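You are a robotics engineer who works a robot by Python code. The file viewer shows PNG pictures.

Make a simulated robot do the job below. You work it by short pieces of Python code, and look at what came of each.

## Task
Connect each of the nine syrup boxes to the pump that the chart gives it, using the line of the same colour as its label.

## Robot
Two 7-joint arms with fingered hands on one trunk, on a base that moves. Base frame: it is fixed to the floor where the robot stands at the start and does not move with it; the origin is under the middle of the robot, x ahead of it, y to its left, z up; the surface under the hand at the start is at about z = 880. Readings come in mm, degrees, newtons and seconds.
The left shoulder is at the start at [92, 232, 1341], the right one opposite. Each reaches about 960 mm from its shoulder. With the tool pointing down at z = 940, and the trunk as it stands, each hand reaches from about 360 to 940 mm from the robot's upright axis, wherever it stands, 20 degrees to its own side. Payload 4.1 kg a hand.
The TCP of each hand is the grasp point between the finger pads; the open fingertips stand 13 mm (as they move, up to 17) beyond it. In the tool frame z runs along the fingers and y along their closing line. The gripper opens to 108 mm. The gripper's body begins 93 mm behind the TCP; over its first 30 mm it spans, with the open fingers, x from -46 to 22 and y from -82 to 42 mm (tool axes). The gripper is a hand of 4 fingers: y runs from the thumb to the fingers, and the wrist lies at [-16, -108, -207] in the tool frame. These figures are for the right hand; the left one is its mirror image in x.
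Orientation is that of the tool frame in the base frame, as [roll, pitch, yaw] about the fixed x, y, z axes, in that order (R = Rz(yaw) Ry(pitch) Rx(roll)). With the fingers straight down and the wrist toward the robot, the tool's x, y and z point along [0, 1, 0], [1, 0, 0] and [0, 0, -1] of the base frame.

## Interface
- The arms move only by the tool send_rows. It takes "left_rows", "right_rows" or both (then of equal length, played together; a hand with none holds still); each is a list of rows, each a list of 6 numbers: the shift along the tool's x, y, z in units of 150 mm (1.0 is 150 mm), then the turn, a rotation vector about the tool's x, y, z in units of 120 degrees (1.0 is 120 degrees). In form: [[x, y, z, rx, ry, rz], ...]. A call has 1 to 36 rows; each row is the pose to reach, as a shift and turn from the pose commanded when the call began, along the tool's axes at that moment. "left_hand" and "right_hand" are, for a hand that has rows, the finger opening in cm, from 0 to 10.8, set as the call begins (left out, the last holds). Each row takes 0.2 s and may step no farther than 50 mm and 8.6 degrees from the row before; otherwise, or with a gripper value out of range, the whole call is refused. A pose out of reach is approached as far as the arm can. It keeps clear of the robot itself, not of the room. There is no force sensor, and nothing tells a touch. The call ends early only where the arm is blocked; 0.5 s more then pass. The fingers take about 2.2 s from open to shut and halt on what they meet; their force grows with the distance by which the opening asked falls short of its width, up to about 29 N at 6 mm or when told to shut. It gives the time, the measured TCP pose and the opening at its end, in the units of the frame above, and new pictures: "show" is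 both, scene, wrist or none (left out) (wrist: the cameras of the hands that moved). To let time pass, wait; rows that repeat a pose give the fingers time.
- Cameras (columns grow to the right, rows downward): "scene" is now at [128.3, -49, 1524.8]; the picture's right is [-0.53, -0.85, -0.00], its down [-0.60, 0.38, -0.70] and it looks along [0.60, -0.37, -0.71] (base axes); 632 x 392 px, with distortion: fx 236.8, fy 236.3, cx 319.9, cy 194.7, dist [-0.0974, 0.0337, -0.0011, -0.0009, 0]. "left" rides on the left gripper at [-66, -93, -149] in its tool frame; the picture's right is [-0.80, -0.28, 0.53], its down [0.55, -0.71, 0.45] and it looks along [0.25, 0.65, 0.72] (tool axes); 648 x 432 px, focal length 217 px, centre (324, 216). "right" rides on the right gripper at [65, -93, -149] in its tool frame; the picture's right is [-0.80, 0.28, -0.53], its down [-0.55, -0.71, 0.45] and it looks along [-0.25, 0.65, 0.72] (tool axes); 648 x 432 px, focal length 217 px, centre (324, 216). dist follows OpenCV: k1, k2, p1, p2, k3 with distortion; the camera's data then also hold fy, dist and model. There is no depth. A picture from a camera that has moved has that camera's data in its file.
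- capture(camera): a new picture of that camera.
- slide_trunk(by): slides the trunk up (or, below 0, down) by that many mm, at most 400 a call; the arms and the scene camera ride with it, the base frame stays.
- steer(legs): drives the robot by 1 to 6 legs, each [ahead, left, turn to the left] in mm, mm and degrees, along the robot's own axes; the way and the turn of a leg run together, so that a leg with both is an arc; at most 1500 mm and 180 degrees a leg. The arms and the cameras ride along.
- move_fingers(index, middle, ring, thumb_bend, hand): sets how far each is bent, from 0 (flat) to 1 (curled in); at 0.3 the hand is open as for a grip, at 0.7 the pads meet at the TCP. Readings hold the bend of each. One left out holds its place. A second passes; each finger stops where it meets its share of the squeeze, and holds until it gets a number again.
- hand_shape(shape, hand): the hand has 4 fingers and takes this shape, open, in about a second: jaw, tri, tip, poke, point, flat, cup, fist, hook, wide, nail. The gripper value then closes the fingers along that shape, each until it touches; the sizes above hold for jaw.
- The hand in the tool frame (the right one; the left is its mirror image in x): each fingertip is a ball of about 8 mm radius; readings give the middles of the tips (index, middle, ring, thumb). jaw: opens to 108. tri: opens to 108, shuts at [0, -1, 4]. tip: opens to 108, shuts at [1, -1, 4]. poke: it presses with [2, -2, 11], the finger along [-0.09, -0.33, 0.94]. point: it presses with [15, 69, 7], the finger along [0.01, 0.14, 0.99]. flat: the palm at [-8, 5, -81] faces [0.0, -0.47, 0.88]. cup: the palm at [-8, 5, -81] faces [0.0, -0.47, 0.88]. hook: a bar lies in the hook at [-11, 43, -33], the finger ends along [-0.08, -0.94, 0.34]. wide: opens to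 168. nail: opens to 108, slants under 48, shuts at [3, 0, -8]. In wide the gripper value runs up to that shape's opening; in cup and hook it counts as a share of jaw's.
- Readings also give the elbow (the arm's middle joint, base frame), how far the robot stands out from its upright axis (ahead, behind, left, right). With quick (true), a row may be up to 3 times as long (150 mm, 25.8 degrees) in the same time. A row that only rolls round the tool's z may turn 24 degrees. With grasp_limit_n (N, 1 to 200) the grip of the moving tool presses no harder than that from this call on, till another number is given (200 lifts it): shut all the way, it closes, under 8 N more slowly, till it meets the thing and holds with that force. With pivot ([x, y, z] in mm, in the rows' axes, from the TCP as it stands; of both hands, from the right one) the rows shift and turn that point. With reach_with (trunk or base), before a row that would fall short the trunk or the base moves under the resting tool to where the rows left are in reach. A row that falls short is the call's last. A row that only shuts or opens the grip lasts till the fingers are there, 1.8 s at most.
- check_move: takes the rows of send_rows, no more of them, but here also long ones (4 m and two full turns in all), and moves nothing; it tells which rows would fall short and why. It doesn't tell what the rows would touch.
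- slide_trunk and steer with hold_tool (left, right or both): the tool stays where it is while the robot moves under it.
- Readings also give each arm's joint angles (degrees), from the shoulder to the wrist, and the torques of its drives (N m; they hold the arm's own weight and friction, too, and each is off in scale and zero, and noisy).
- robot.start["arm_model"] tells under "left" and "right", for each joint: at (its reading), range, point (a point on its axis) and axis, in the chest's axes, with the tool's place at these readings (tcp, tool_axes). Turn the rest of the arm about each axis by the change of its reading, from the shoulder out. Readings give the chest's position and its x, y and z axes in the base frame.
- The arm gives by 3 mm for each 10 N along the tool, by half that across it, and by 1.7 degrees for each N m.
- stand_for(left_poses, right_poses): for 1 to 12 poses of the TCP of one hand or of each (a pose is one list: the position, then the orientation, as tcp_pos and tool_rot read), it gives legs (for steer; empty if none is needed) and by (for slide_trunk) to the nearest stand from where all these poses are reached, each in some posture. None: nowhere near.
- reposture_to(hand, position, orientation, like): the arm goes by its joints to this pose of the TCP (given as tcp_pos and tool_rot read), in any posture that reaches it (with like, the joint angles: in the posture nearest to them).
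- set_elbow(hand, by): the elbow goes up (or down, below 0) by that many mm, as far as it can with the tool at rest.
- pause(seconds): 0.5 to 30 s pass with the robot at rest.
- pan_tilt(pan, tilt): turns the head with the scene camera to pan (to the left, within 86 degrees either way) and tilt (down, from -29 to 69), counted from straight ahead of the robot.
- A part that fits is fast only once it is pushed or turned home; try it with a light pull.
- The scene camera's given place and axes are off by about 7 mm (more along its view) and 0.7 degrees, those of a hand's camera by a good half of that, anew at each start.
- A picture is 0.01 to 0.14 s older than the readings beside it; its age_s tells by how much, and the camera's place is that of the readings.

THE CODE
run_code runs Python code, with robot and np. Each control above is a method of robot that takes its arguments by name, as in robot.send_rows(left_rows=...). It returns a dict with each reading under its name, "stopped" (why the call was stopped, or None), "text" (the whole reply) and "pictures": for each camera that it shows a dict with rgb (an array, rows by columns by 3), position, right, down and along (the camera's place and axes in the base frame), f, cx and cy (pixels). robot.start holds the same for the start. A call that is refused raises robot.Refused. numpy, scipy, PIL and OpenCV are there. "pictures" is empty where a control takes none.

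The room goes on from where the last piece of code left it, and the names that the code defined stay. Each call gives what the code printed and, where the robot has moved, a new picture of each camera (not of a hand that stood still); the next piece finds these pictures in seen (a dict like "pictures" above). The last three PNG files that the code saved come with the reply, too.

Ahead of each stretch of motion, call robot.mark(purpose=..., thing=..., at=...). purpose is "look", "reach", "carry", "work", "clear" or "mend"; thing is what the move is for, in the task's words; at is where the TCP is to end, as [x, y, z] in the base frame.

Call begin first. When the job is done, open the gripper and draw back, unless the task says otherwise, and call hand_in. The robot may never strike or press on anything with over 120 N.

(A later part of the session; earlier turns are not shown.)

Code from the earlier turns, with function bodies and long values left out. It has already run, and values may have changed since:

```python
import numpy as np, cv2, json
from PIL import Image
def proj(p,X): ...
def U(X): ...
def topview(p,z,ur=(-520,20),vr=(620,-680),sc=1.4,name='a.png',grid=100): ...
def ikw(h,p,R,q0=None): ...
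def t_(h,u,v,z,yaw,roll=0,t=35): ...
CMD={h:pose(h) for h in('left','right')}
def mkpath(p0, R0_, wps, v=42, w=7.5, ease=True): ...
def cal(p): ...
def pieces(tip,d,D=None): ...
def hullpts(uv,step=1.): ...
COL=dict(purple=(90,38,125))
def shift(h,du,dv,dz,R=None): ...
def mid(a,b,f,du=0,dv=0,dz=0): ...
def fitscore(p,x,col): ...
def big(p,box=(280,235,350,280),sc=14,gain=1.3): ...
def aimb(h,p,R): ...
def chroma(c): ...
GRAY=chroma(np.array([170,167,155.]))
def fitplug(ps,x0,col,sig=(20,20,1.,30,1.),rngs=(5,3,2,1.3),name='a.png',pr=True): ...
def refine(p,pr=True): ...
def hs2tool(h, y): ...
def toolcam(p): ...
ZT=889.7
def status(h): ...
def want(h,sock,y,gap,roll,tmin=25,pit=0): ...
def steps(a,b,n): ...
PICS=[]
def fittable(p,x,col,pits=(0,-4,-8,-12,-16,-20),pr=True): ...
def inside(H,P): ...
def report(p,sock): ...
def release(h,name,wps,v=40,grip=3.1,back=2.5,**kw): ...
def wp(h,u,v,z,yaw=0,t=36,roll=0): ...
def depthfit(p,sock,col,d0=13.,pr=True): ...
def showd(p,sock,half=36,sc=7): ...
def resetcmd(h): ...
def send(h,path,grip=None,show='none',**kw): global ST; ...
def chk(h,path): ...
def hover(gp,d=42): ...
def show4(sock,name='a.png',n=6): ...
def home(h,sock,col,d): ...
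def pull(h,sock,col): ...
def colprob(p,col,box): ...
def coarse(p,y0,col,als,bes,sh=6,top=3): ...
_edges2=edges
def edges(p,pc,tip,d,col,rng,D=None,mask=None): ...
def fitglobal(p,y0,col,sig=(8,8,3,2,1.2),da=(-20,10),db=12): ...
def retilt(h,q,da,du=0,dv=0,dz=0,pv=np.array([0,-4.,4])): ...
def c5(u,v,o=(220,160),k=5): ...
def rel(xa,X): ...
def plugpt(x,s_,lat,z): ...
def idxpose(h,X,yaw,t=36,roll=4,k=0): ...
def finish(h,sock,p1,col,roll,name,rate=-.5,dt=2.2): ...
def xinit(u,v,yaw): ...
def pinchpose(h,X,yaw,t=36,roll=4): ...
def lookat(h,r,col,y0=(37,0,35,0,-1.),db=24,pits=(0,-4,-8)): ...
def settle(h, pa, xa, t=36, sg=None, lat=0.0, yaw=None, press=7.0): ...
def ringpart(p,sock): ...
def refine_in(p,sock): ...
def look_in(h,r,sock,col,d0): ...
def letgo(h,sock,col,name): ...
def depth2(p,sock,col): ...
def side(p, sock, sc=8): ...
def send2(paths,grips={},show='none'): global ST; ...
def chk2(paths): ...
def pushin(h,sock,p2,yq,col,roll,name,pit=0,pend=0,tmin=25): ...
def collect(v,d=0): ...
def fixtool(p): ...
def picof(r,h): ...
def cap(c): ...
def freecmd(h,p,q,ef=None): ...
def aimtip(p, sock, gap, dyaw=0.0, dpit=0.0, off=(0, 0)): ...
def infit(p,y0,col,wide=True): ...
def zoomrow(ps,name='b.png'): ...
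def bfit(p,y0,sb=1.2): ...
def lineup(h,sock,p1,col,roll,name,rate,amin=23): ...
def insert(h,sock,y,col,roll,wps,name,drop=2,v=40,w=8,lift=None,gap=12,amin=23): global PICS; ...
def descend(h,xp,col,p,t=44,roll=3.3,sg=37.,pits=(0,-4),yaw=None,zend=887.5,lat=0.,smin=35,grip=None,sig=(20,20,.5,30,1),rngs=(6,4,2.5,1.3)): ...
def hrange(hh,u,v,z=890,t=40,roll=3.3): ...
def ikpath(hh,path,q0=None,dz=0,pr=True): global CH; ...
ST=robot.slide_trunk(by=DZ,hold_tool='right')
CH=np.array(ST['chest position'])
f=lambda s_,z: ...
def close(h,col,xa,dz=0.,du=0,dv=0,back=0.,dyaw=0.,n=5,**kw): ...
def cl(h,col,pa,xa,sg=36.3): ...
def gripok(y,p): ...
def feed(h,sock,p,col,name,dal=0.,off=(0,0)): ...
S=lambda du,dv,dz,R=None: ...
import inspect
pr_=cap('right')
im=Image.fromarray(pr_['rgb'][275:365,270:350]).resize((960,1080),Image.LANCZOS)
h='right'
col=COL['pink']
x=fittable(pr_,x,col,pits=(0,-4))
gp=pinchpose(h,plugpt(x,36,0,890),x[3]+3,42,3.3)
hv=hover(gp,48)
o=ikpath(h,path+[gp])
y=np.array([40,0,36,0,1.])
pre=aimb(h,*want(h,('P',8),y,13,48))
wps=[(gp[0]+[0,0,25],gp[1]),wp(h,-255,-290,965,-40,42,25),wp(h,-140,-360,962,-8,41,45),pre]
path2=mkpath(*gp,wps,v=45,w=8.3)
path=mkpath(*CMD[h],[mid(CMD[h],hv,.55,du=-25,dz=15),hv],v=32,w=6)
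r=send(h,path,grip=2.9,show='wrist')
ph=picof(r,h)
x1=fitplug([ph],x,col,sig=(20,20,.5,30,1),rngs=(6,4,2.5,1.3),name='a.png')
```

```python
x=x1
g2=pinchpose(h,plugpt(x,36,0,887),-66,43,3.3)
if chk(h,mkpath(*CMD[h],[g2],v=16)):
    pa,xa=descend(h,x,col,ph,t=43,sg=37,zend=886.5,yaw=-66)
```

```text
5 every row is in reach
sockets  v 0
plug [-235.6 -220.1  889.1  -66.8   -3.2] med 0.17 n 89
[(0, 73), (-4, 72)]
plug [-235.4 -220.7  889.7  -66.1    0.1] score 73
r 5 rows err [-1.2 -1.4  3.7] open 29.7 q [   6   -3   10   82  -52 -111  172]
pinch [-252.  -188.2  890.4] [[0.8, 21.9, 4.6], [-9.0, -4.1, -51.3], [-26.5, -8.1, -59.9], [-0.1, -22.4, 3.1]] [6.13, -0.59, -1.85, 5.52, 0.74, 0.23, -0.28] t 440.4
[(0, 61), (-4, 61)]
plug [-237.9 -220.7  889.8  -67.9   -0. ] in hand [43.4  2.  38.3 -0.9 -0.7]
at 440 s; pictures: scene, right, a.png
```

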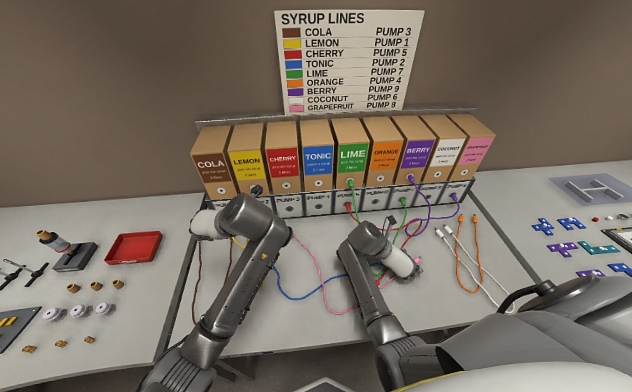

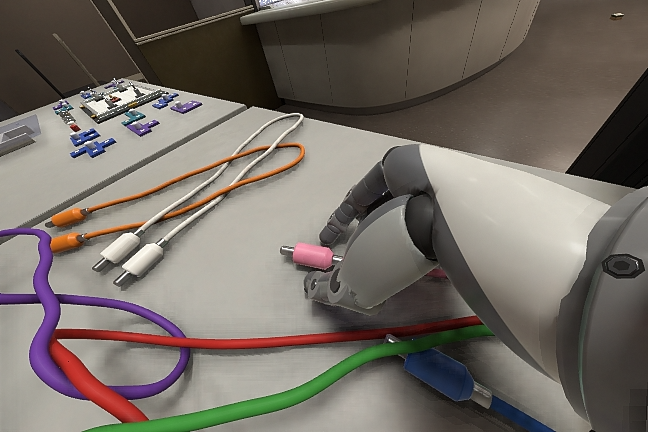

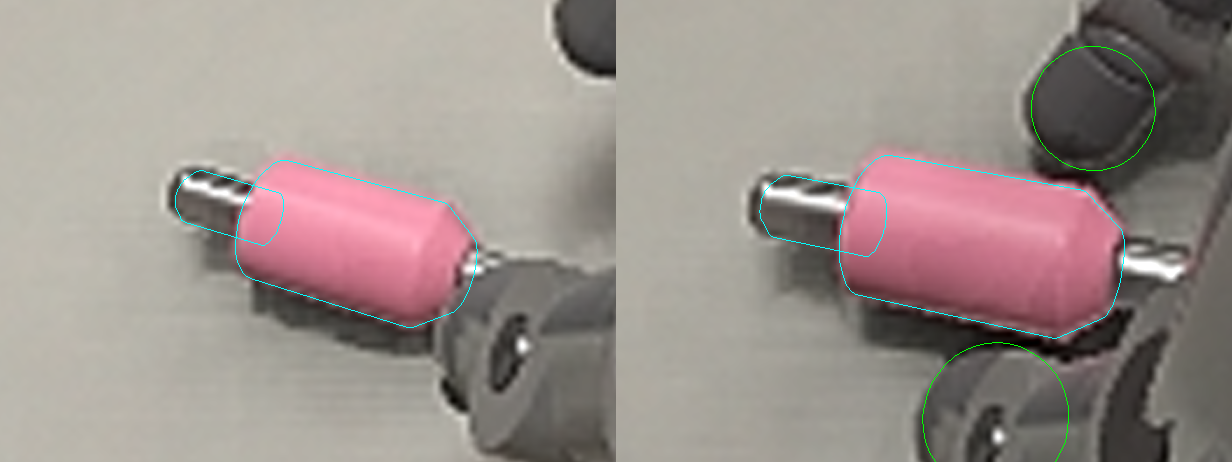

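```python
Rb,y=cl(h,col,pa,xa);print(gripok(y,Rb),Rb['score'])
pre=aimb(h,*want(h,('P',8),y-[3,0,0,0,0],13,48))
wps=[wp(h,-255,-290,965,-40,42,25),wp(h,-140,-360,962,-8,41,45)]
path2=mkpath(*CMD[h],[shift(h,0,0,25)]+wps+[pre],v=45,w=8.3);o=ikpath(h,path2)
```

```text
r 5 rows err [-1.5 -0.3  5.5] open 11.4 q [   6   -3   10   82  -52 -111  172]
pinch [-251.7 -188.7  890.4] [[2.1, 13.2, 3.4], [-9.4, -4.3, -53.8], [-27.2, -7.9, -63.3], [0.3, -11.7, 2.5]] [6.18, -0.42, -1.09, 5.69, 1.16, 1.32, -0.32] t 441.9
in hand [41.8 -1.8 37.3  0.8  1.2] [(58, 41.8)] hrel 0.3
True 57.99898922827338
max err 0 bad rows [] min margin 3 last [12, 25, 38, 79, 26, -78, 97]
at 442 s; pictures: scene, right, b.png
```

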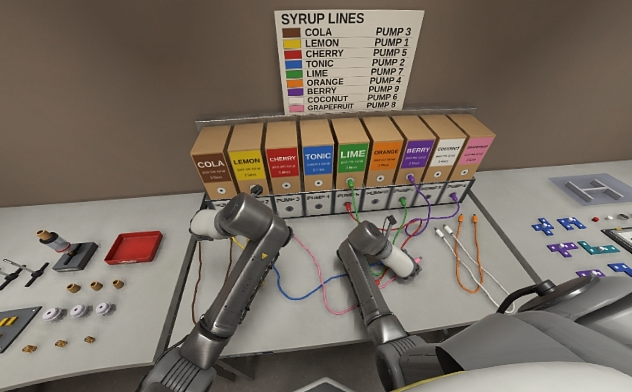

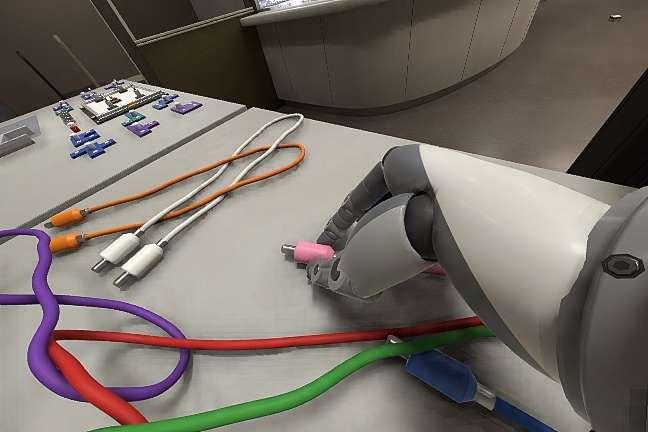

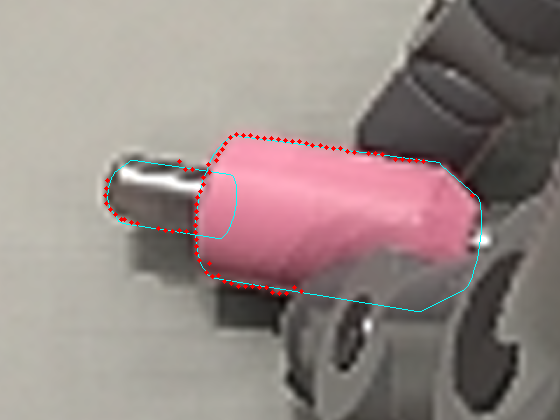

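```python
sock=('P',8);name='pink line plug to PUMP 8'
ok=insert(h,sock,y,col,48,wps,name,lift=shift(h,0,0,25),v=45,w=8.3,drop=3,gap=13);print(ok);show4(sock)
```

```text
r 14 rows err [ 1.5 -1.9  0.5] open 9.7 q [  3  35  23  82  37 -70 110]
sockets P8 B8 v [-0.46, 1.09, -1.08, 0.01, -0.06, -0.04]
t 445.8 y [34.7 -2.7 37.6 -0.2  0. ] score [(86, 34.7)] tip off [-11.9   0.4   1.5] [-2.5  3.7]
   tips [[0.8, 13.3, 5.9], [0.7, -12.7, 3.4]] rate -1.8
r 6 rows err [-2.8 -3.3  2. ] open 8.8 q [  8  40  19  75  42 -74 107]
   depth ('P', 8) [ 4.9  0.1 -0.2  0.2  0.1] sd 0.31 score 51
   torq6 1.51
r 3 rows err [-8.6 -1.9  0.7] open 8.2 q [ 11  40  18  71  41 -73 106]
   depth ('P', 8) [14.3  0.  -0.2  1.   0.1] sd 0.27 score 42
   torq6 4.85
r 2 rows err [ 3.1 -1.8  1.6] open 8.1 q [  9  40  19  73  41 -73 106]
   depth ('P', 8) [14.2 -0.1 -0.1  0.9  0. ] sd 0.25 score 49
   torq6 -0.07
True
at 450 s; pictures: scene, right, a.png
```

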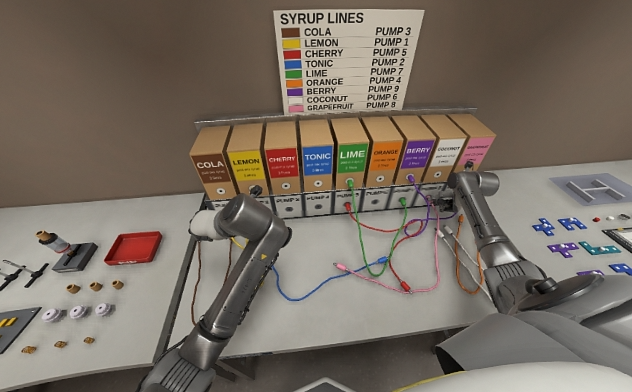

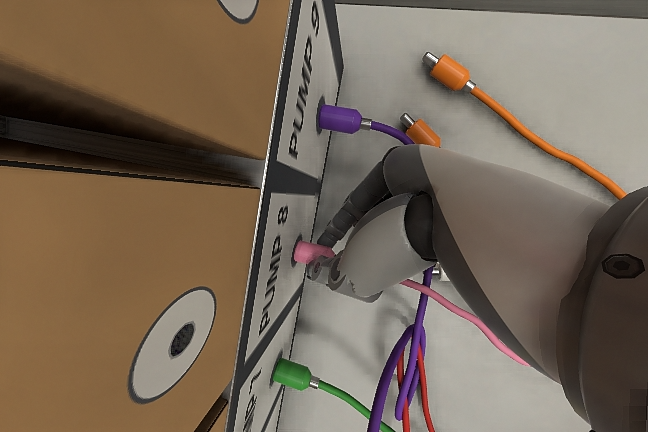

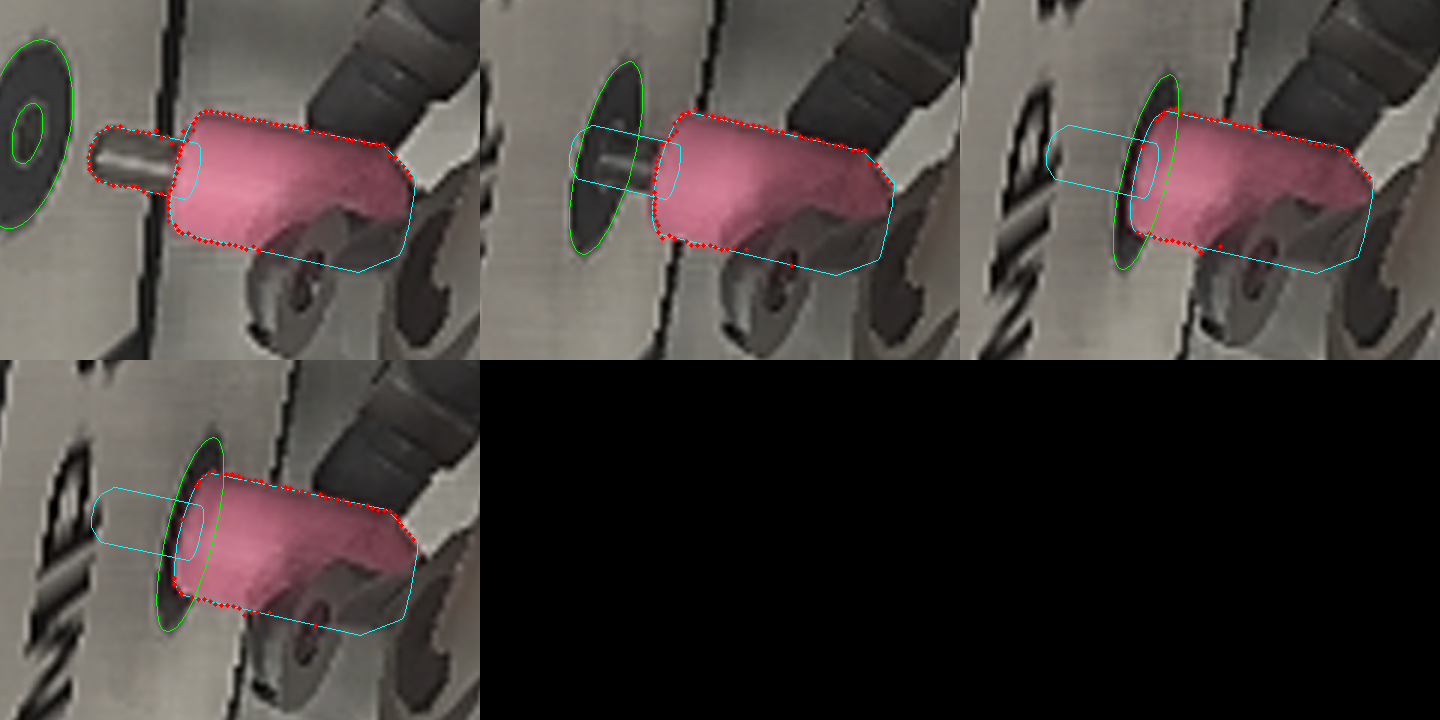

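```python
p,d=letgo(h,sock,col,name)
ps=cap('scene');topview(cal(ps),ZT,ur=(-470,30),vr=(600,-640),sc=1.2,name='a.png',grid=100);
Image.fromarray(p['rgb']).resize((1296,864),Image.BICUBIC).save('b.png')
```

```text
r 5 rows err [ 0.  -2.5  2. ] open 31.8 q [  8  41  21  75  43 -75 106]
   depth ('P', 8) [14.2  0.2 -0.   0.9 -0. ] sd 0.28 score 61
at 452 s; pictures: scene, right, c.png, a.png, b.png
```

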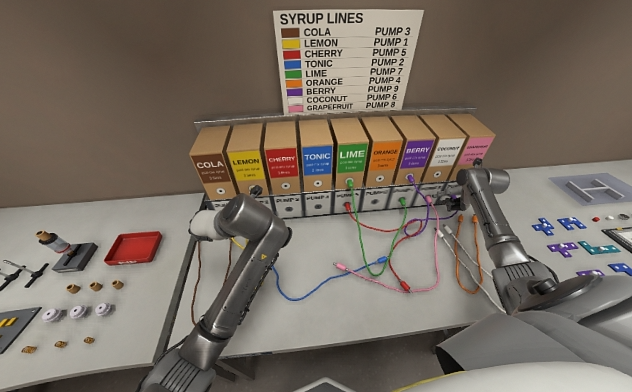

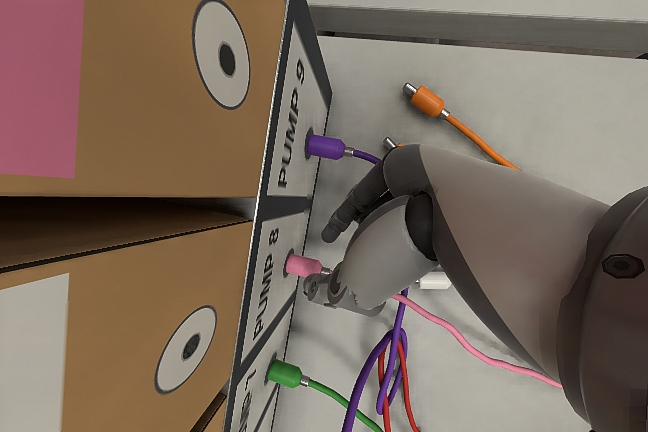

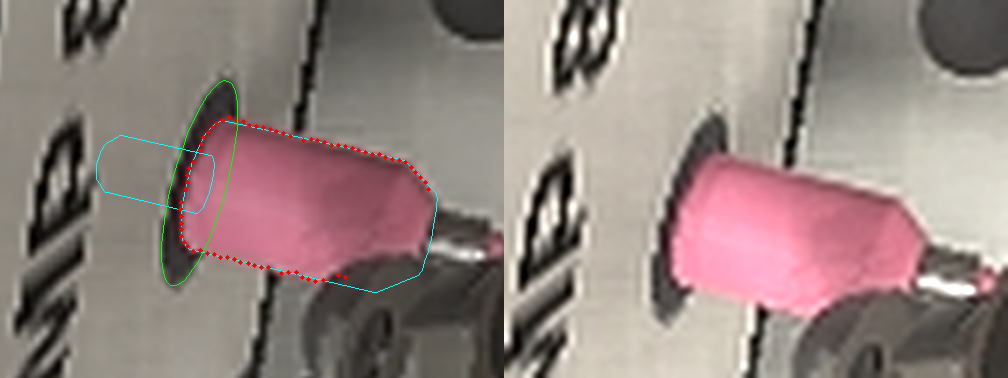

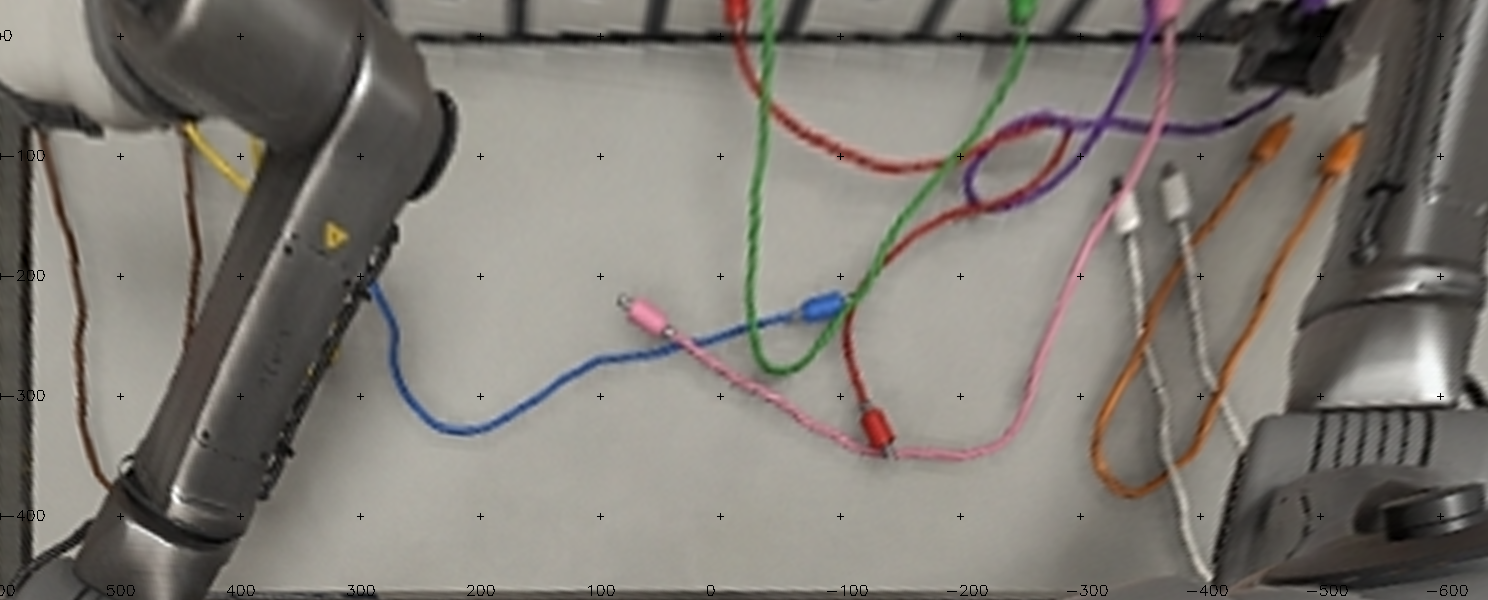

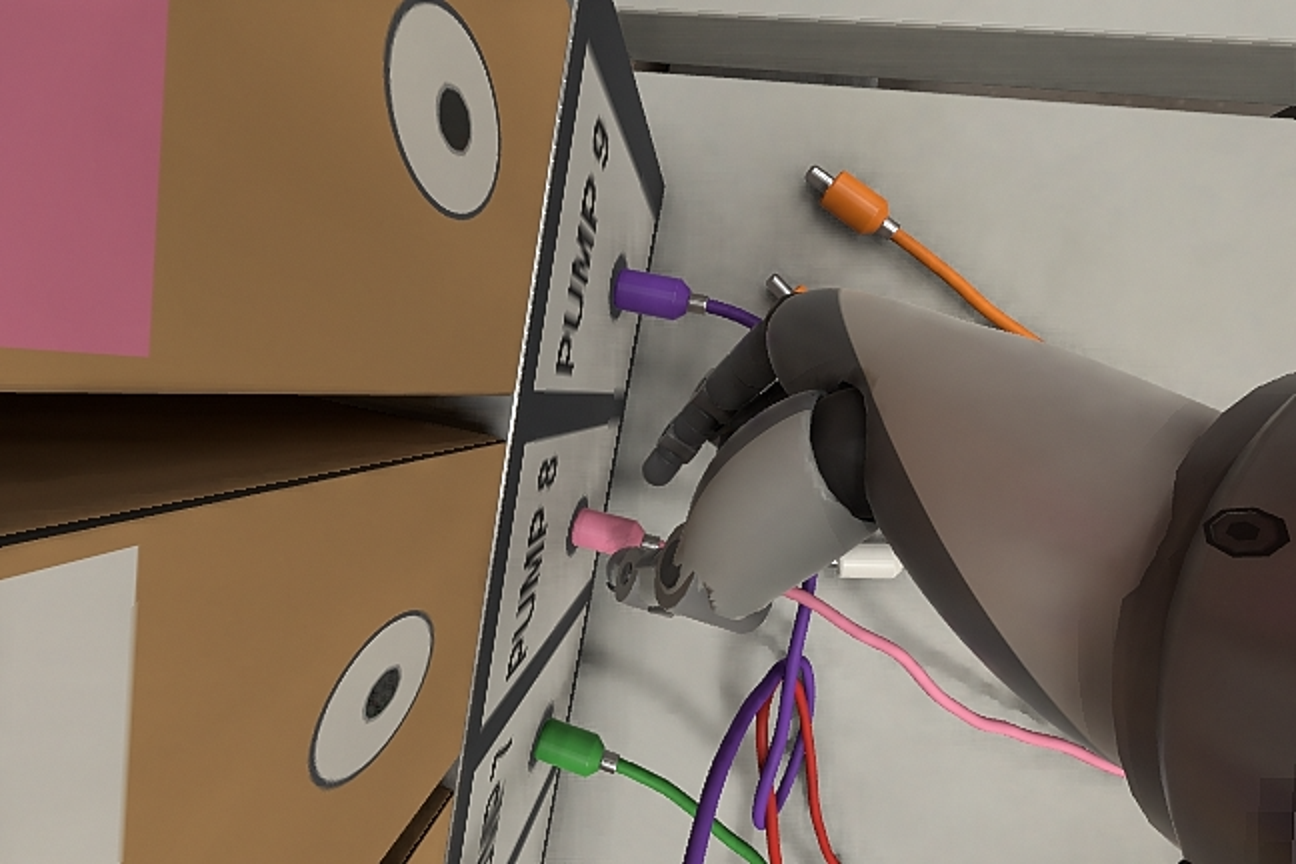

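```python
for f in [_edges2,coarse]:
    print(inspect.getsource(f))
import re
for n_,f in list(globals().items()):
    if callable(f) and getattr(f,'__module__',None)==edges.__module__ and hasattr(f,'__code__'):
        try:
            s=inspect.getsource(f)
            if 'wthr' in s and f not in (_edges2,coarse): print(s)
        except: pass
Image.fromarray(np.hstack([big(pa,(85,215,175,295),8,1.0),np.array(Image.fromarray(p['rgb'][250:330,390:480]).resize((720,640),Image.BICUBIC))])).save('a.png')
print(pa['rgb'][235:290:3,120],p['rgb'][268:296:2,435])
```

```text
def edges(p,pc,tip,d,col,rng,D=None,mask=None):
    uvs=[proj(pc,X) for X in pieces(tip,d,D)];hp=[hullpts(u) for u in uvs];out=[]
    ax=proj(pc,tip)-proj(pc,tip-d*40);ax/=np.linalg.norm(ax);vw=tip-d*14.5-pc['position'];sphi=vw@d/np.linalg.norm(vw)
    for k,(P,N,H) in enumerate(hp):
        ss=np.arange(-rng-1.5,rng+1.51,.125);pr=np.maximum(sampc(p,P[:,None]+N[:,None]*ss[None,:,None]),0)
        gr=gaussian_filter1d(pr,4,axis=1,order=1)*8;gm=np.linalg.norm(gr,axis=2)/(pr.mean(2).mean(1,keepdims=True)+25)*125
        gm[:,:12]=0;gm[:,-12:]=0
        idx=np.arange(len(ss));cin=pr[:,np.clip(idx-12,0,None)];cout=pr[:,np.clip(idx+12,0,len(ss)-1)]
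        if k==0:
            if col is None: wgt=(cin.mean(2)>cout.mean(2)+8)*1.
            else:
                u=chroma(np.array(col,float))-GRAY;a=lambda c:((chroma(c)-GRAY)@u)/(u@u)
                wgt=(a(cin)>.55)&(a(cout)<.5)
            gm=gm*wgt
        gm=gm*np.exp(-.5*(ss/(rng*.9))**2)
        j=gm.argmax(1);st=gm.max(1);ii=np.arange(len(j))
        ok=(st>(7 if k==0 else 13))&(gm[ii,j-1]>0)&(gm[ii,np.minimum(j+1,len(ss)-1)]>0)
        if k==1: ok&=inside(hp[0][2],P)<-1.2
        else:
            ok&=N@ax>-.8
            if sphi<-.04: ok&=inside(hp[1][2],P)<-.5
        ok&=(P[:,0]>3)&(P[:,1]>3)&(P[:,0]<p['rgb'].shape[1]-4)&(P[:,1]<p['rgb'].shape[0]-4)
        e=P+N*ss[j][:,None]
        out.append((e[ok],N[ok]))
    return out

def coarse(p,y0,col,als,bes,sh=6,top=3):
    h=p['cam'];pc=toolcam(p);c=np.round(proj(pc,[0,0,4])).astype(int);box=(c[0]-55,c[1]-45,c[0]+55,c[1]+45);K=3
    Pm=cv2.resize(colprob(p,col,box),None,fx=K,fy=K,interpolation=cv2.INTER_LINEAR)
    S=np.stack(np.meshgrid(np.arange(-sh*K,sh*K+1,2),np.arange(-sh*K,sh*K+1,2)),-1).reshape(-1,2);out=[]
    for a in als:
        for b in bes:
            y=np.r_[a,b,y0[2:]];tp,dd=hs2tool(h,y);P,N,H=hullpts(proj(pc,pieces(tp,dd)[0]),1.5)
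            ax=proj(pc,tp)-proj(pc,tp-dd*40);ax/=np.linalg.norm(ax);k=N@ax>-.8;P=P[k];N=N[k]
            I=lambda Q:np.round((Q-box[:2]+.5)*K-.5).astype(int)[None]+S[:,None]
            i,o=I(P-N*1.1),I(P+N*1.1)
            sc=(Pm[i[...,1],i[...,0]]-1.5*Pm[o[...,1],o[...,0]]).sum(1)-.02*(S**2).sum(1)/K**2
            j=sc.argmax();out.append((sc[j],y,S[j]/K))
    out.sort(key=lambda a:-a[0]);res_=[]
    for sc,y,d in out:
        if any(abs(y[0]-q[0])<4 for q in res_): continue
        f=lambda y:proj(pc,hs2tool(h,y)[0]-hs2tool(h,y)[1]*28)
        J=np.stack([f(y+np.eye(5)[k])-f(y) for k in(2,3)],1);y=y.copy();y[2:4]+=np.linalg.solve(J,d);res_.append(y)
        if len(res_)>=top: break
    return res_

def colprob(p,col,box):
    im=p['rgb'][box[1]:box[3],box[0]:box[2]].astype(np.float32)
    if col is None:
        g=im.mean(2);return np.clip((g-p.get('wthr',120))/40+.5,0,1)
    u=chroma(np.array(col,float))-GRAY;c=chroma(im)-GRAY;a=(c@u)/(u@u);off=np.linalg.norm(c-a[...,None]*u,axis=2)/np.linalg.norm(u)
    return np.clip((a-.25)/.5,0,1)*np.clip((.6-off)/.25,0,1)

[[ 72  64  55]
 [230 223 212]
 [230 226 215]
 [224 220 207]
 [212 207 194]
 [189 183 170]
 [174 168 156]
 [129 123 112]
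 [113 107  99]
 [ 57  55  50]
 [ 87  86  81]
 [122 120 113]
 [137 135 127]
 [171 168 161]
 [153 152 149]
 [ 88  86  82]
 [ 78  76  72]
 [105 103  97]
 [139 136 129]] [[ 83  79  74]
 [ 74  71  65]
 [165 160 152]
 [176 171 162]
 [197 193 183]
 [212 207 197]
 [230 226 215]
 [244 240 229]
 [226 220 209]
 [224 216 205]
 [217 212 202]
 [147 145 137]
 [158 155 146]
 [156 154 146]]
at 452 s; pictures: a.png
```

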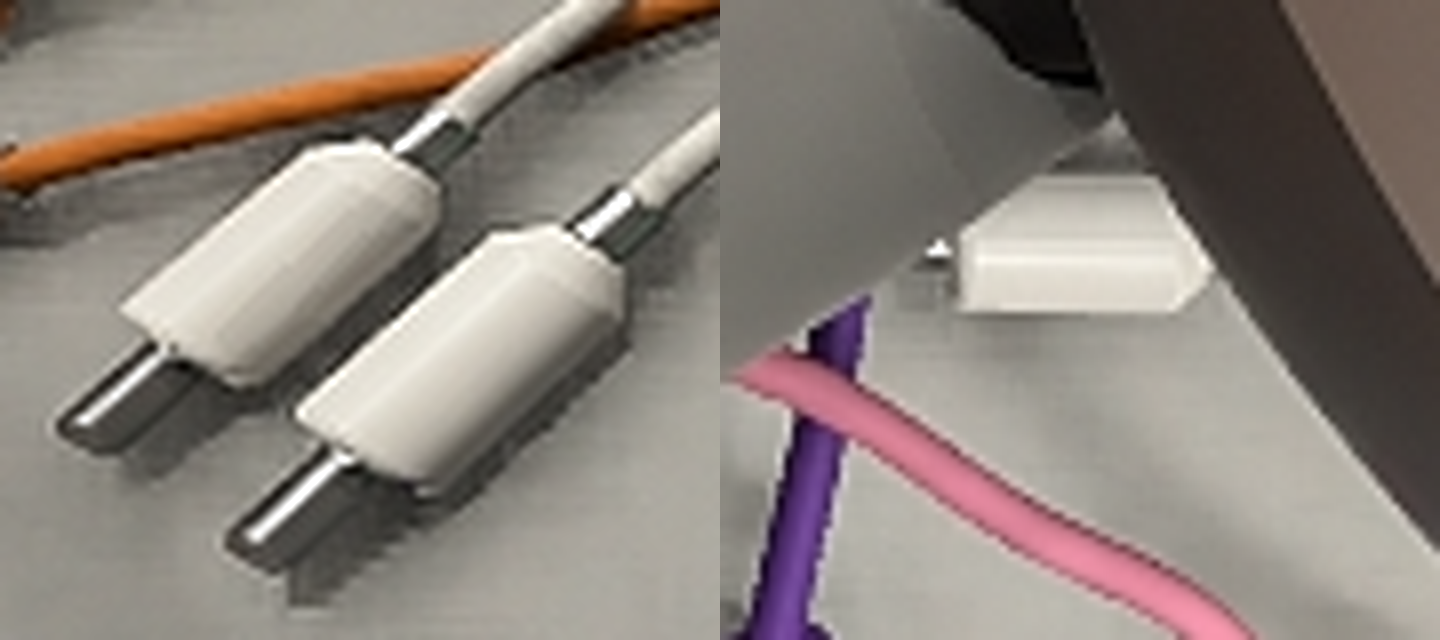

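```python
src=inspect.getsource(_edges2).replace("def edges(","def _edges2(").replace("wgt=(cin.mean(2)>cout.mean(2)+8)*1.","wgt=(cin.mean(2)>p.get('wmin',80))*np.where(cin.mean(2)>cout.mean(2),1.,.7)*(np.linalg.norm(chroma(cin)-GRAY,axis=2)<.06)")
print(chroma(np.array([230.,223,212]))-GRAY,chroma(np.array([129.,123,112]))-GRAY,chroma(np.array([135.,105,65]))-GRAY)
exec(src)
_coarse0=coarse
def coarse(p,y0,col,als,bes,sh=6,top=3):
    if col is not None: return _coarse0(p,y0,col,als,bes,sh,top)
    h=p['cam'];pc=toolcam(p);c=np.round(proj(pc,[0,0,4])).astype(int);box=(c[0]-65,c[1]-50,c[0]+65,c[1]+50);K=3
    g=cv2.resize(np.log(p['rgb'][box[1]:box[3],box[0]:box[2]].astype(np.float32).mean(2)+25),None,fx=K,fy=K,interpolation=cv2.INTER_LINEAR)
    S=np.stack(np.meshgrid(np.arange(-4*K,4*K+1,1),np.arange(-4*K,4*K+1,1)),-1).reshape(-1,2);out=[]
    for a in als:
        for b in bes:
            y=np.r_[a,b,y0[2:]];tp,dd=hs2tool(h,y);pcs=pieces(tp,dd);P,N,H=hullpts(proj(pc,pcs[0]),1.5);P2,N2,H2=hullpts(proj(pc,pcs[1]),1.)
            ax=proj(pc,tp)-proj(pc,tp-dd*40);ax/=np.linalg.norm(ax);k=N@ax>-.8;k2=inside(H,P2)<-1.2
            I=lambda Q:np.round((Q-box[:2]+.5)*K-.5).astype(int)[None]+S[:,None]
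            def df(P,N):
                i,o=I(P-N*.9),I(P+N*.9);return g[i[...,1],i[...,0]]-g[o[...,1],o[...,0]]
            d1=df(P[k],N[k]);d2=df(P2[k2],N2[k2])
            sc=np.minimum(np.where(d1>0,d1,-.5*d1),.3).sum(1)+np.minimum(abs(d2),.3).sum(1)-.02*(S**2).sum(1)/K**2
            j=sc.argmax();out.append((sc[j],y,S[j]/K))
    out.sort(key=lambda a:-a[0]);res_=[]
    for sc,y,d in out:
        if any(abs(y[0]-q[0])<4 for q in res_): continue
        f=lambda y:proj(pc,hs2tool(h,y)[0]-hs2tool(h,y)[1]*28)
        J=np.stack([f(y+np.eye(5)[k])-f(y) for k in(2,3)],1);y=y.copy();y[2:4]+=np.linalg.solve(J,d);res_.append(y)
        if len(res_)>=top: break
    return res_
q=dict(PICS[0]);print(fitglobal(q,y,None),q['alts'],PICS[0]['y'])
xw=fitplug([pr_],xinit(-107,-371,11),None,name='a.png');xw=fittable(pr_,xw,None,pits=(0,-4));print(xw)
xw2=fitplug([ph],xw,None,name='b.png');print(fitscore(ph,xw2,None))
```

```text
[ 0. -0.  0.] [ 0. -0. -0.] [ 0.1  0.  -0.1]
[42.9 -2.3 39.2  1.5  1.7] [(34, 41.0), (32, 40.2), (36, 42.9)] [34.7 -2.7 37.6 -0.2  0. ]
plug [-106.  -372.6  889.4   11.    -0.1] med 0.23 n 57
[(0, 42), (-4, 45)]
[-106.4 -372.4  888.7   11.    -4. ]
plug [-106.5 -371.4  888.1   11.    -3.5] med 0.07 n 99
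88.23159949436496
at 452 s; pictures: a.png, b.png
```

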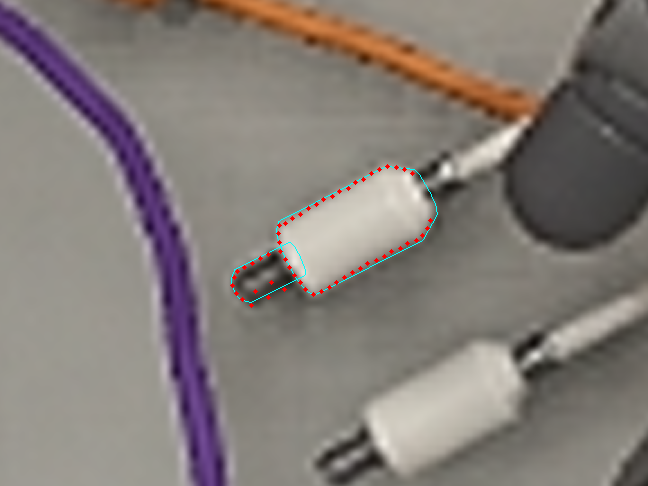

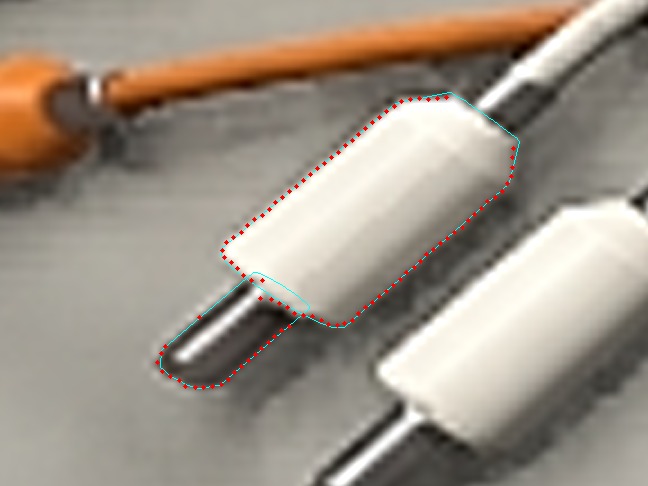

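```python
print('Pr pick',t_('right',-238,55,890,55,3.3,43))
for (u,v,yw) in [(-400,70,90),(-400,70,70),(-410,40,100),(-390,90,80),(-420,30,80)]: print('park',u,v,yw,t_('right',u,v,890,yw,3.3,43))
print('red',[ (yw,t_('right',-318,-128,890,yw,3.3,43)) for yw in (180,190,200)],hrange('right',-318,-128))
print('red left',hrange('left',-318,-128),'blue left',hrange('left',-228,-75))
def tt(hh,pz,dz):
    global CH
    C0=CH.copy();CH=np.array(ST['chest position'])+[0,0,dz];q,e,m=ikw(hh,*pz);CH=C0;return f"{np.round(q).astype(int)} e{e:.0f} m{m:.0f}"
yy=np.array([38,0,36.5,0,1.])
for dz in(0,-50,-100):
    print('dz',dz)
    print(' blue L',tt('left',wp('left',-228,-75,890,-75,43,3.3),dz))
    print(' Bl L',tt('left',wp('left',-66,570,890,12,43,3.3),dz))
    print(' red R',tt('right',wp('right',-318,-128,890,200,43,3.3),dz))
    for hh,s_,ro in [('left',('P',3),40),('left',('B',1),78),('left',('B',4),78),('left',('B',3),78),('right',('B',3),78),('right',('P',4),50),('right',('P',6),40),('right',('B',8),78),('right',('B',6),78),('right',('B',9),78),('right',('B',9),65)]:
        print(' ',hh,s_,ro,tt(hh,want(hh,s_,yy,-14,ro),dz))
```

```text
Pr pick [-22   9 -18 110 -22 -40  93] e0 m32
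park -400 70 90 [-34  32 -30 123   4 -25  67] e0 m21
park -400 70 70 [-41  16 -27 120 -22 -26  85] e0 m24
park -410 40 100 [-32  43 -30 124  23 -21  53] e0 m20
park -390 90 80 [-35  23 -30 121 -12 -28  78] e0 m23
park -420 30 80 [-43  27 -25 123  -3 -21  71] e0 m21
red [(180, '[ 15  60 -39  83 113 -84 -55] e0 m31'), (190, '[ 21  60 -47  83 112 -87 -60] e0 m28'), (200, '[ 27  59 -55  83 112 -89 -64] e0 m26')] [-60, 210]
red left [None, None] blue left [None, None]
dz 0
 blue L [ 20 -20 -67  55 -27 -37 109] e0 m3
 Bl L [ 30  -5  -9  47 -51 -58 144] e0 m18
 red R [ 27  59 -55  83 112 -89 -64] e0 m26
  left ('P', 3) 40 [ 38 -17 -27  53 -11 -66 145] e0 m6
  left ('B', 1) 78 [ 38   8  -4  76  44 -79 126] e0 m31
  left ('B', 4) 78 [ 39 -16 -26  70  20 -66 151] e0 m7
  left ('B', 3) 78 [ 36  -7 -20  79  28 -72 144] e0 m16
  right ('B', 3) 78 [ 22 -10   5 100   9 -81 143] e0 m13
  right ('P', 4) 50 [ 18  -9   9  89 -11 -75 129] e0 m14
  right ('P', 6) 40 [ 18   0  29  92  -6 -78 104] e0 m23
  right ('B', 8) 78 [  9  47  29  72  74 -82 111] e0 m33
  right ('B', 6) 78 [ 11  22  25 102  48 -88 131] e0 m27
  right ('B', 9) 78 [ 31  64  11  18  88 -80  78] e3 m16
  right ('B', 9) 65 [ 19  52  36  51  58 -84  91] e0 m31
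dz -50
 blue L [ 22 -17 -69  67 -20 -47 105] e0 m6
 Bl L [ 29  -5  -9  57 -48 -65 135] e0 m18
 red R [ 29  65 -55  91 116 -89 -59] e0 m26
  left ('P', 3) 40 [ 39 -16 -28  61  -9 -74 143] e0 m7
  left ('B', 1) 78 [ 39   9  -4  82  45 -84 131] e0 m31
  left ('B', 4) 78 [ 41 -16 -26  76  20 -72 154] e0 m7
  left ('B', 3) 78 [ 39  -7 -20  84  28 -78 148] e0 m16
  right ('B', 3) 78 [ 26 -10   6 105   8 -89 145] e0 m13
  right ('P', 4) 50 [ 21  -9   9  95 -12 -83 128] e0 m14
  right ('P', 6) 40 [ 21  -1  31  97  -8 -85 102] e0 m22
  right ('B', 8) 78 [  7  52  27  77  79 -82 117] e0 m33
  right ('B', 6) 78 [ 13  25  25 107  50 -93 136] e0 m22
  right ('B', 9) 78 [ 24  59  35  39  70 -90  91] e0 m25
  right ('B', 9) 65 [ 16  56  34  58  63 -87  97] e0 m28
dz -100
 blue L [ 26 -16 -70  75 -15 -56 104] e0 m7
 Bl L [ 30  -5  -9  66 -45 -71 128] e0 m18
 red R [ 30  70 -54  98 120 -89 -56] e0 m26
  left ('P', 3) 40 [ 41 -15 -27  68  -8 -82 142] e0 m8
  left ('B', 1) 78 [ 42  10  -3  86  45 -90 135] e0 m25
  left ('B', 4) 78 [ 44 -15 -25  80  21 -78 158] e0 m8
  left ('B', 3) 78 [ 42  -6 -19  88  29 -83 151] e0 m17
  right ('B', 3) 78 [ 31 -12   9 108   7 -96 145] e0 m11
  right ('P', 4) 50 [ 24 -10  11 100 -13 -90 126] e0 m13
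  right ('P', 6) 40 [ 27  -2  36 102 -12 -92  97] e0 m21
  right ('B', 8) 78 [  5  58  26  81  84 -81 122] e0 m34
  right ('B', 6) 78 [ 13  33  22 111  56 -92 145] e0 m23
  right ('B', 9) 78 [ 20  63  32  48  77 -92  99] e0 m23
  right ('B', 9) 65 [ 15  60  32  62  68 -89 103] e0 m26
at 452 s; pictures: none, as the robot has not moved
```

```python
col=COL['pink']
x=fitplug([ps],xinit(-218,84,56),col,name='a.png');print(x)
gp=pinchpose(h,plugpt(x,36,0,890),x[3]-2,42,3.3);hv=hover(gp,50)
wps=[wp(h,-130,-350,1010,0,38,44),wp(h,-260,-250,1030,15,40,28),wp(h,-320,-50,1000,45,42,8),hv]
path=mkpath(*CMD[h],wps,v=42,w=7.5)
if chk(h,path):
    robot.mark(purpose='reach',thing='loose pink plug lying on the blue line',at=list(map(float,gp[0])))
    r=send(h,path,grip=2.9,show='wrist');ph=picof(r,h)
    refine(ph);x1=fitplug([ph],x,col,sig=(20,20,.5,30,1),rngs=(8,6,4,2.5,1.3),name='a.png');print(fitscore(ph,x1,col))
    Image.fromarray(ph['rgb']).resize((1296,864),Image.BICUBIC).save('b.png')
```

```text
plug [-220.7   86.   889.6   56.1    0.1] med 0.15 n 30
[-220.7   86.   889.6   56.1    0.1]
17 every row is in reach
r 17 rows err [-1.2 -0.9  0.1] open 28.7 q [-26  11 -17 121 -19 -46  89]
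sockets P3 P4 P6 B3 B4 v [-0.12, -0.07, -1.38, 0.09, -0.13, 0.0]
plug [-217.7   84.9  889.8   56.    -0. ] med 0.15 n 101
76.67803485692332
at 455 s; pictures: scene, right, a.png, b.png
```

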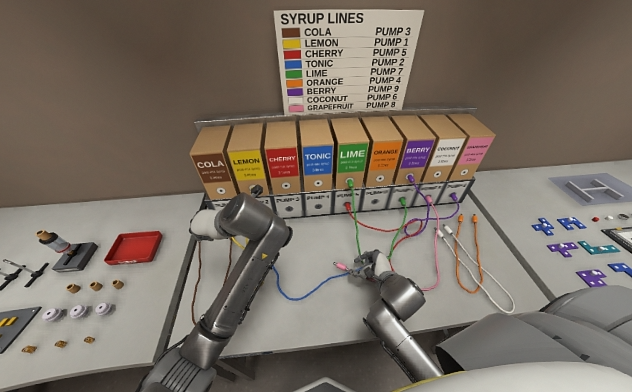

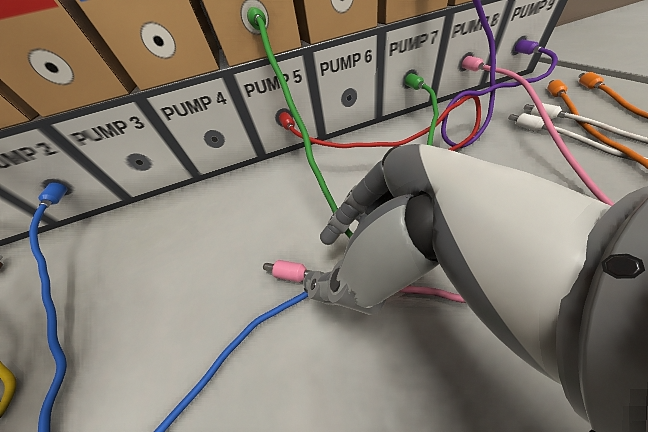

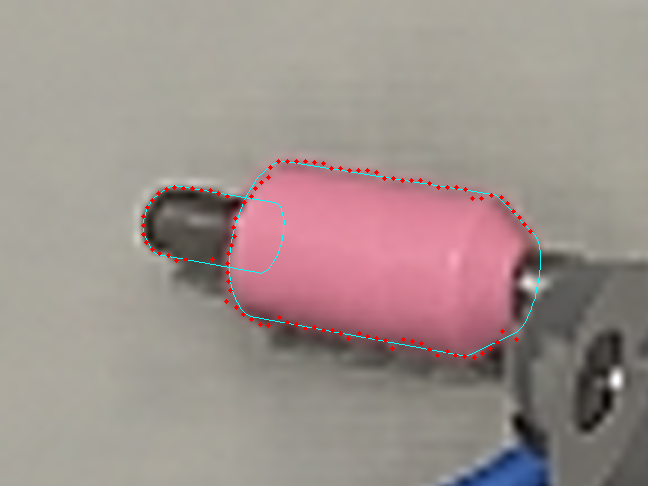

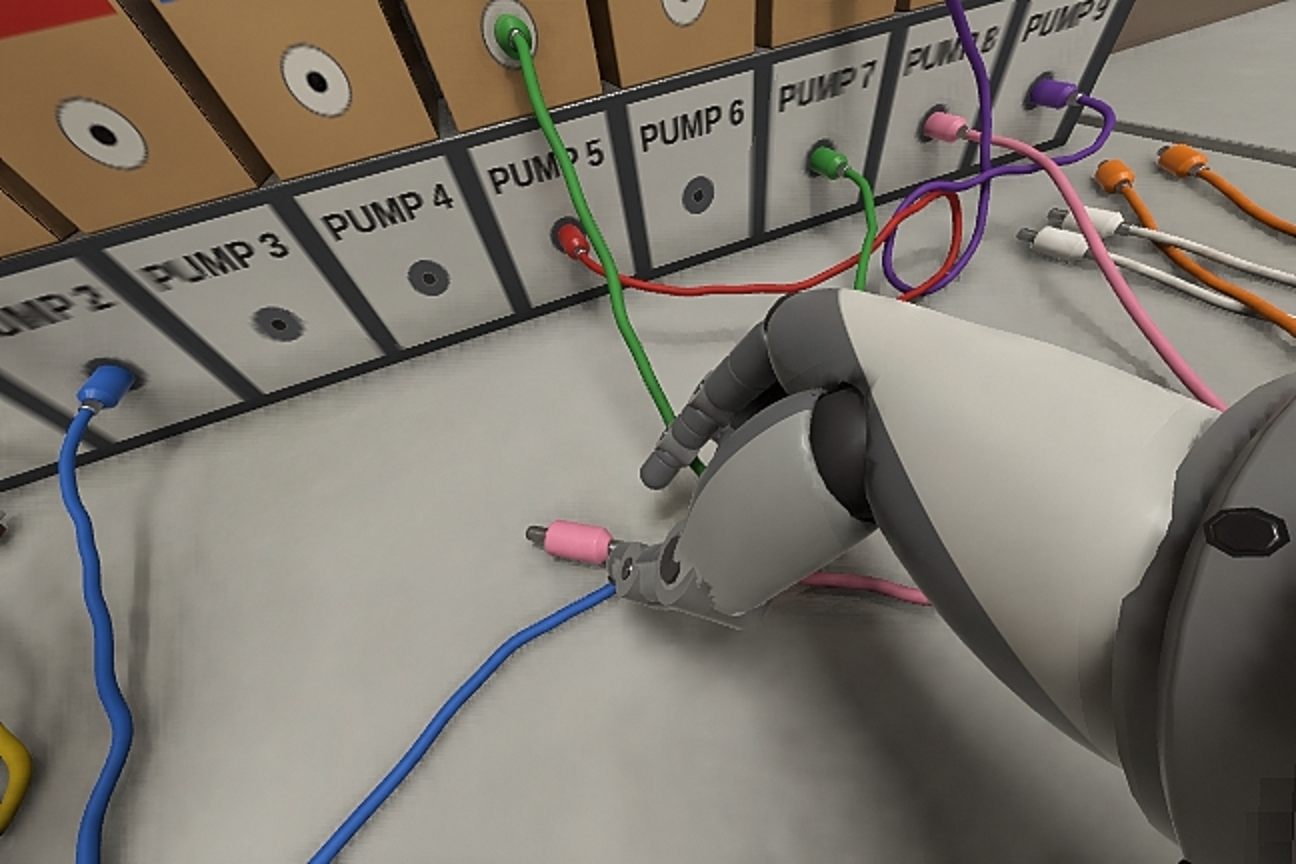

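```python
x=x1
pa,xa=descend(h,x,col,ph,t=43,sg=31,zend=887.5,lat=-1.5,grip=2.7)
```

```text
sockets P3 P4 P6 B3 B4 v [-0.12, -0.07, -1.38, 0.09, -0.13, 0.0]
plug [-217.7   84.8  889.9   56.    -0.1] med 0.14 n 101
[(0, 78), (-4, 71)]
plug [-217.6   84.9  889.7   56.1   -0. ] score 78
r 6 rows err [ 1.7 -2.2  3.5] open 26.9 q [-21  14 -21 110 -24 -41  98]
pinch [-234.    57.   890.5] [[0.8, 21.9, 5.1], [-9.7, -4.9, -49.5], [-26.6, -8.3, -59.8], [-0.8, -21.0, 3.4]] [-1.93, 1.45, -0.98, 5.44, 0.09, -0.44, -0.02] t 457.1
[(0, 80), (-4, 73)]
plug [-219.5   86.9  889.7   56.4   -0.1] in hand [42.9 -0.4 32.2 -6.  -1. ]
at 457 s; pictures: scene, right, a.png
```

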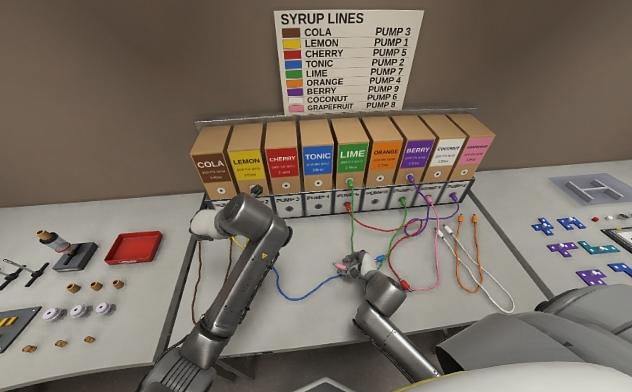

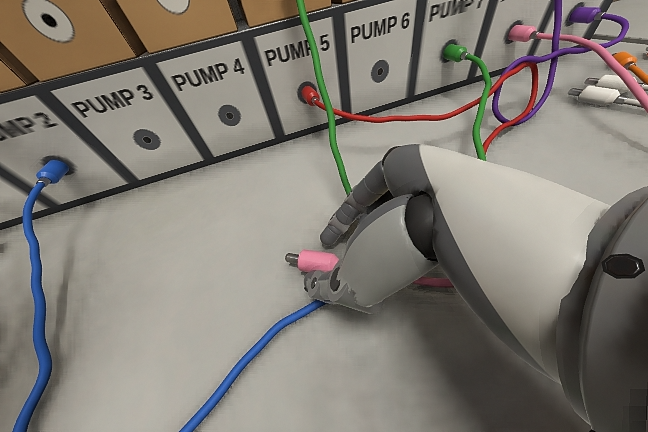

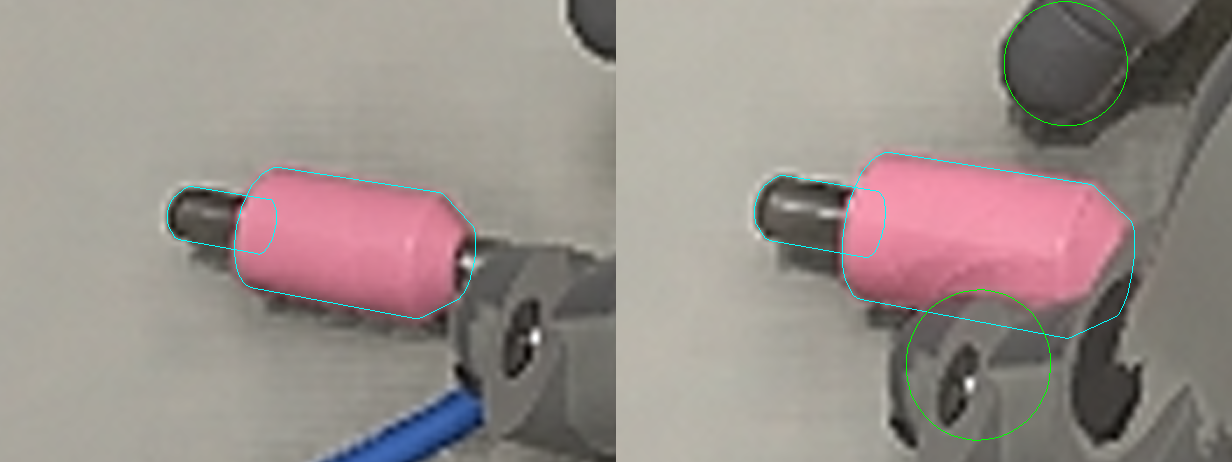

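```python
Rb,y=cl(h,col,pa,xa,sg=32);print(Rb['score'])
if ST['right_opening']>5 and Rb['score']>35 and -2<y[4]<3:
    end=wp(h,-392,68,891,86,43,3.3)
    robot.mark(purpose='carry',thing='loose pink plug, laid aside to free the blue line',at=list(map(float,end[0])))
    r=send(h,mkpath(*CMD[h],[shift(h,-3,0,22),wp(h,-320,70,922,70,43,3.3),wp(h,-385,69,903,84,43,3.3),end],v=32,w=7),show='wrist')
    status(h)
```

```text
r 5 rows err [ 2.8 -2.6  4.4] open 13.6 q [-21  13 -21 110 -24 -41  98]
pinch [-235.6   58.   889.4] [[1.5, 14.8, 3.4], [-9.4, -3.9, -55.4], [-27.7, -7.1, -62.3], [0.4, -12.2, 2.8]] [-2.22, 1.17, -2.2, 4.76, 0.76, -0.67, 0.21] t 458.8
in hand [42.9  1.5 31.9  1.2 -0. ] [(61, 42.9)] hrel -0.8
61.366352541607824
r 8 rows err [ 1.  -1.5  1.5] open 11.7 q [-33  36 -34 120 -13 -23  87]
pinch [-391.    66.5  892.5] [[0.3, 16.3, 4.0], [-9.6, -2.3, -65.1], [-28.0, -4.2, -71.6], [0.1, -12.0, 2.8]] [-3.15, 4.77, 1.16, 9.01, -0.6, 0.98, 0.05] t 461.2
at 461 s; pictures: scene, right, b.png
```

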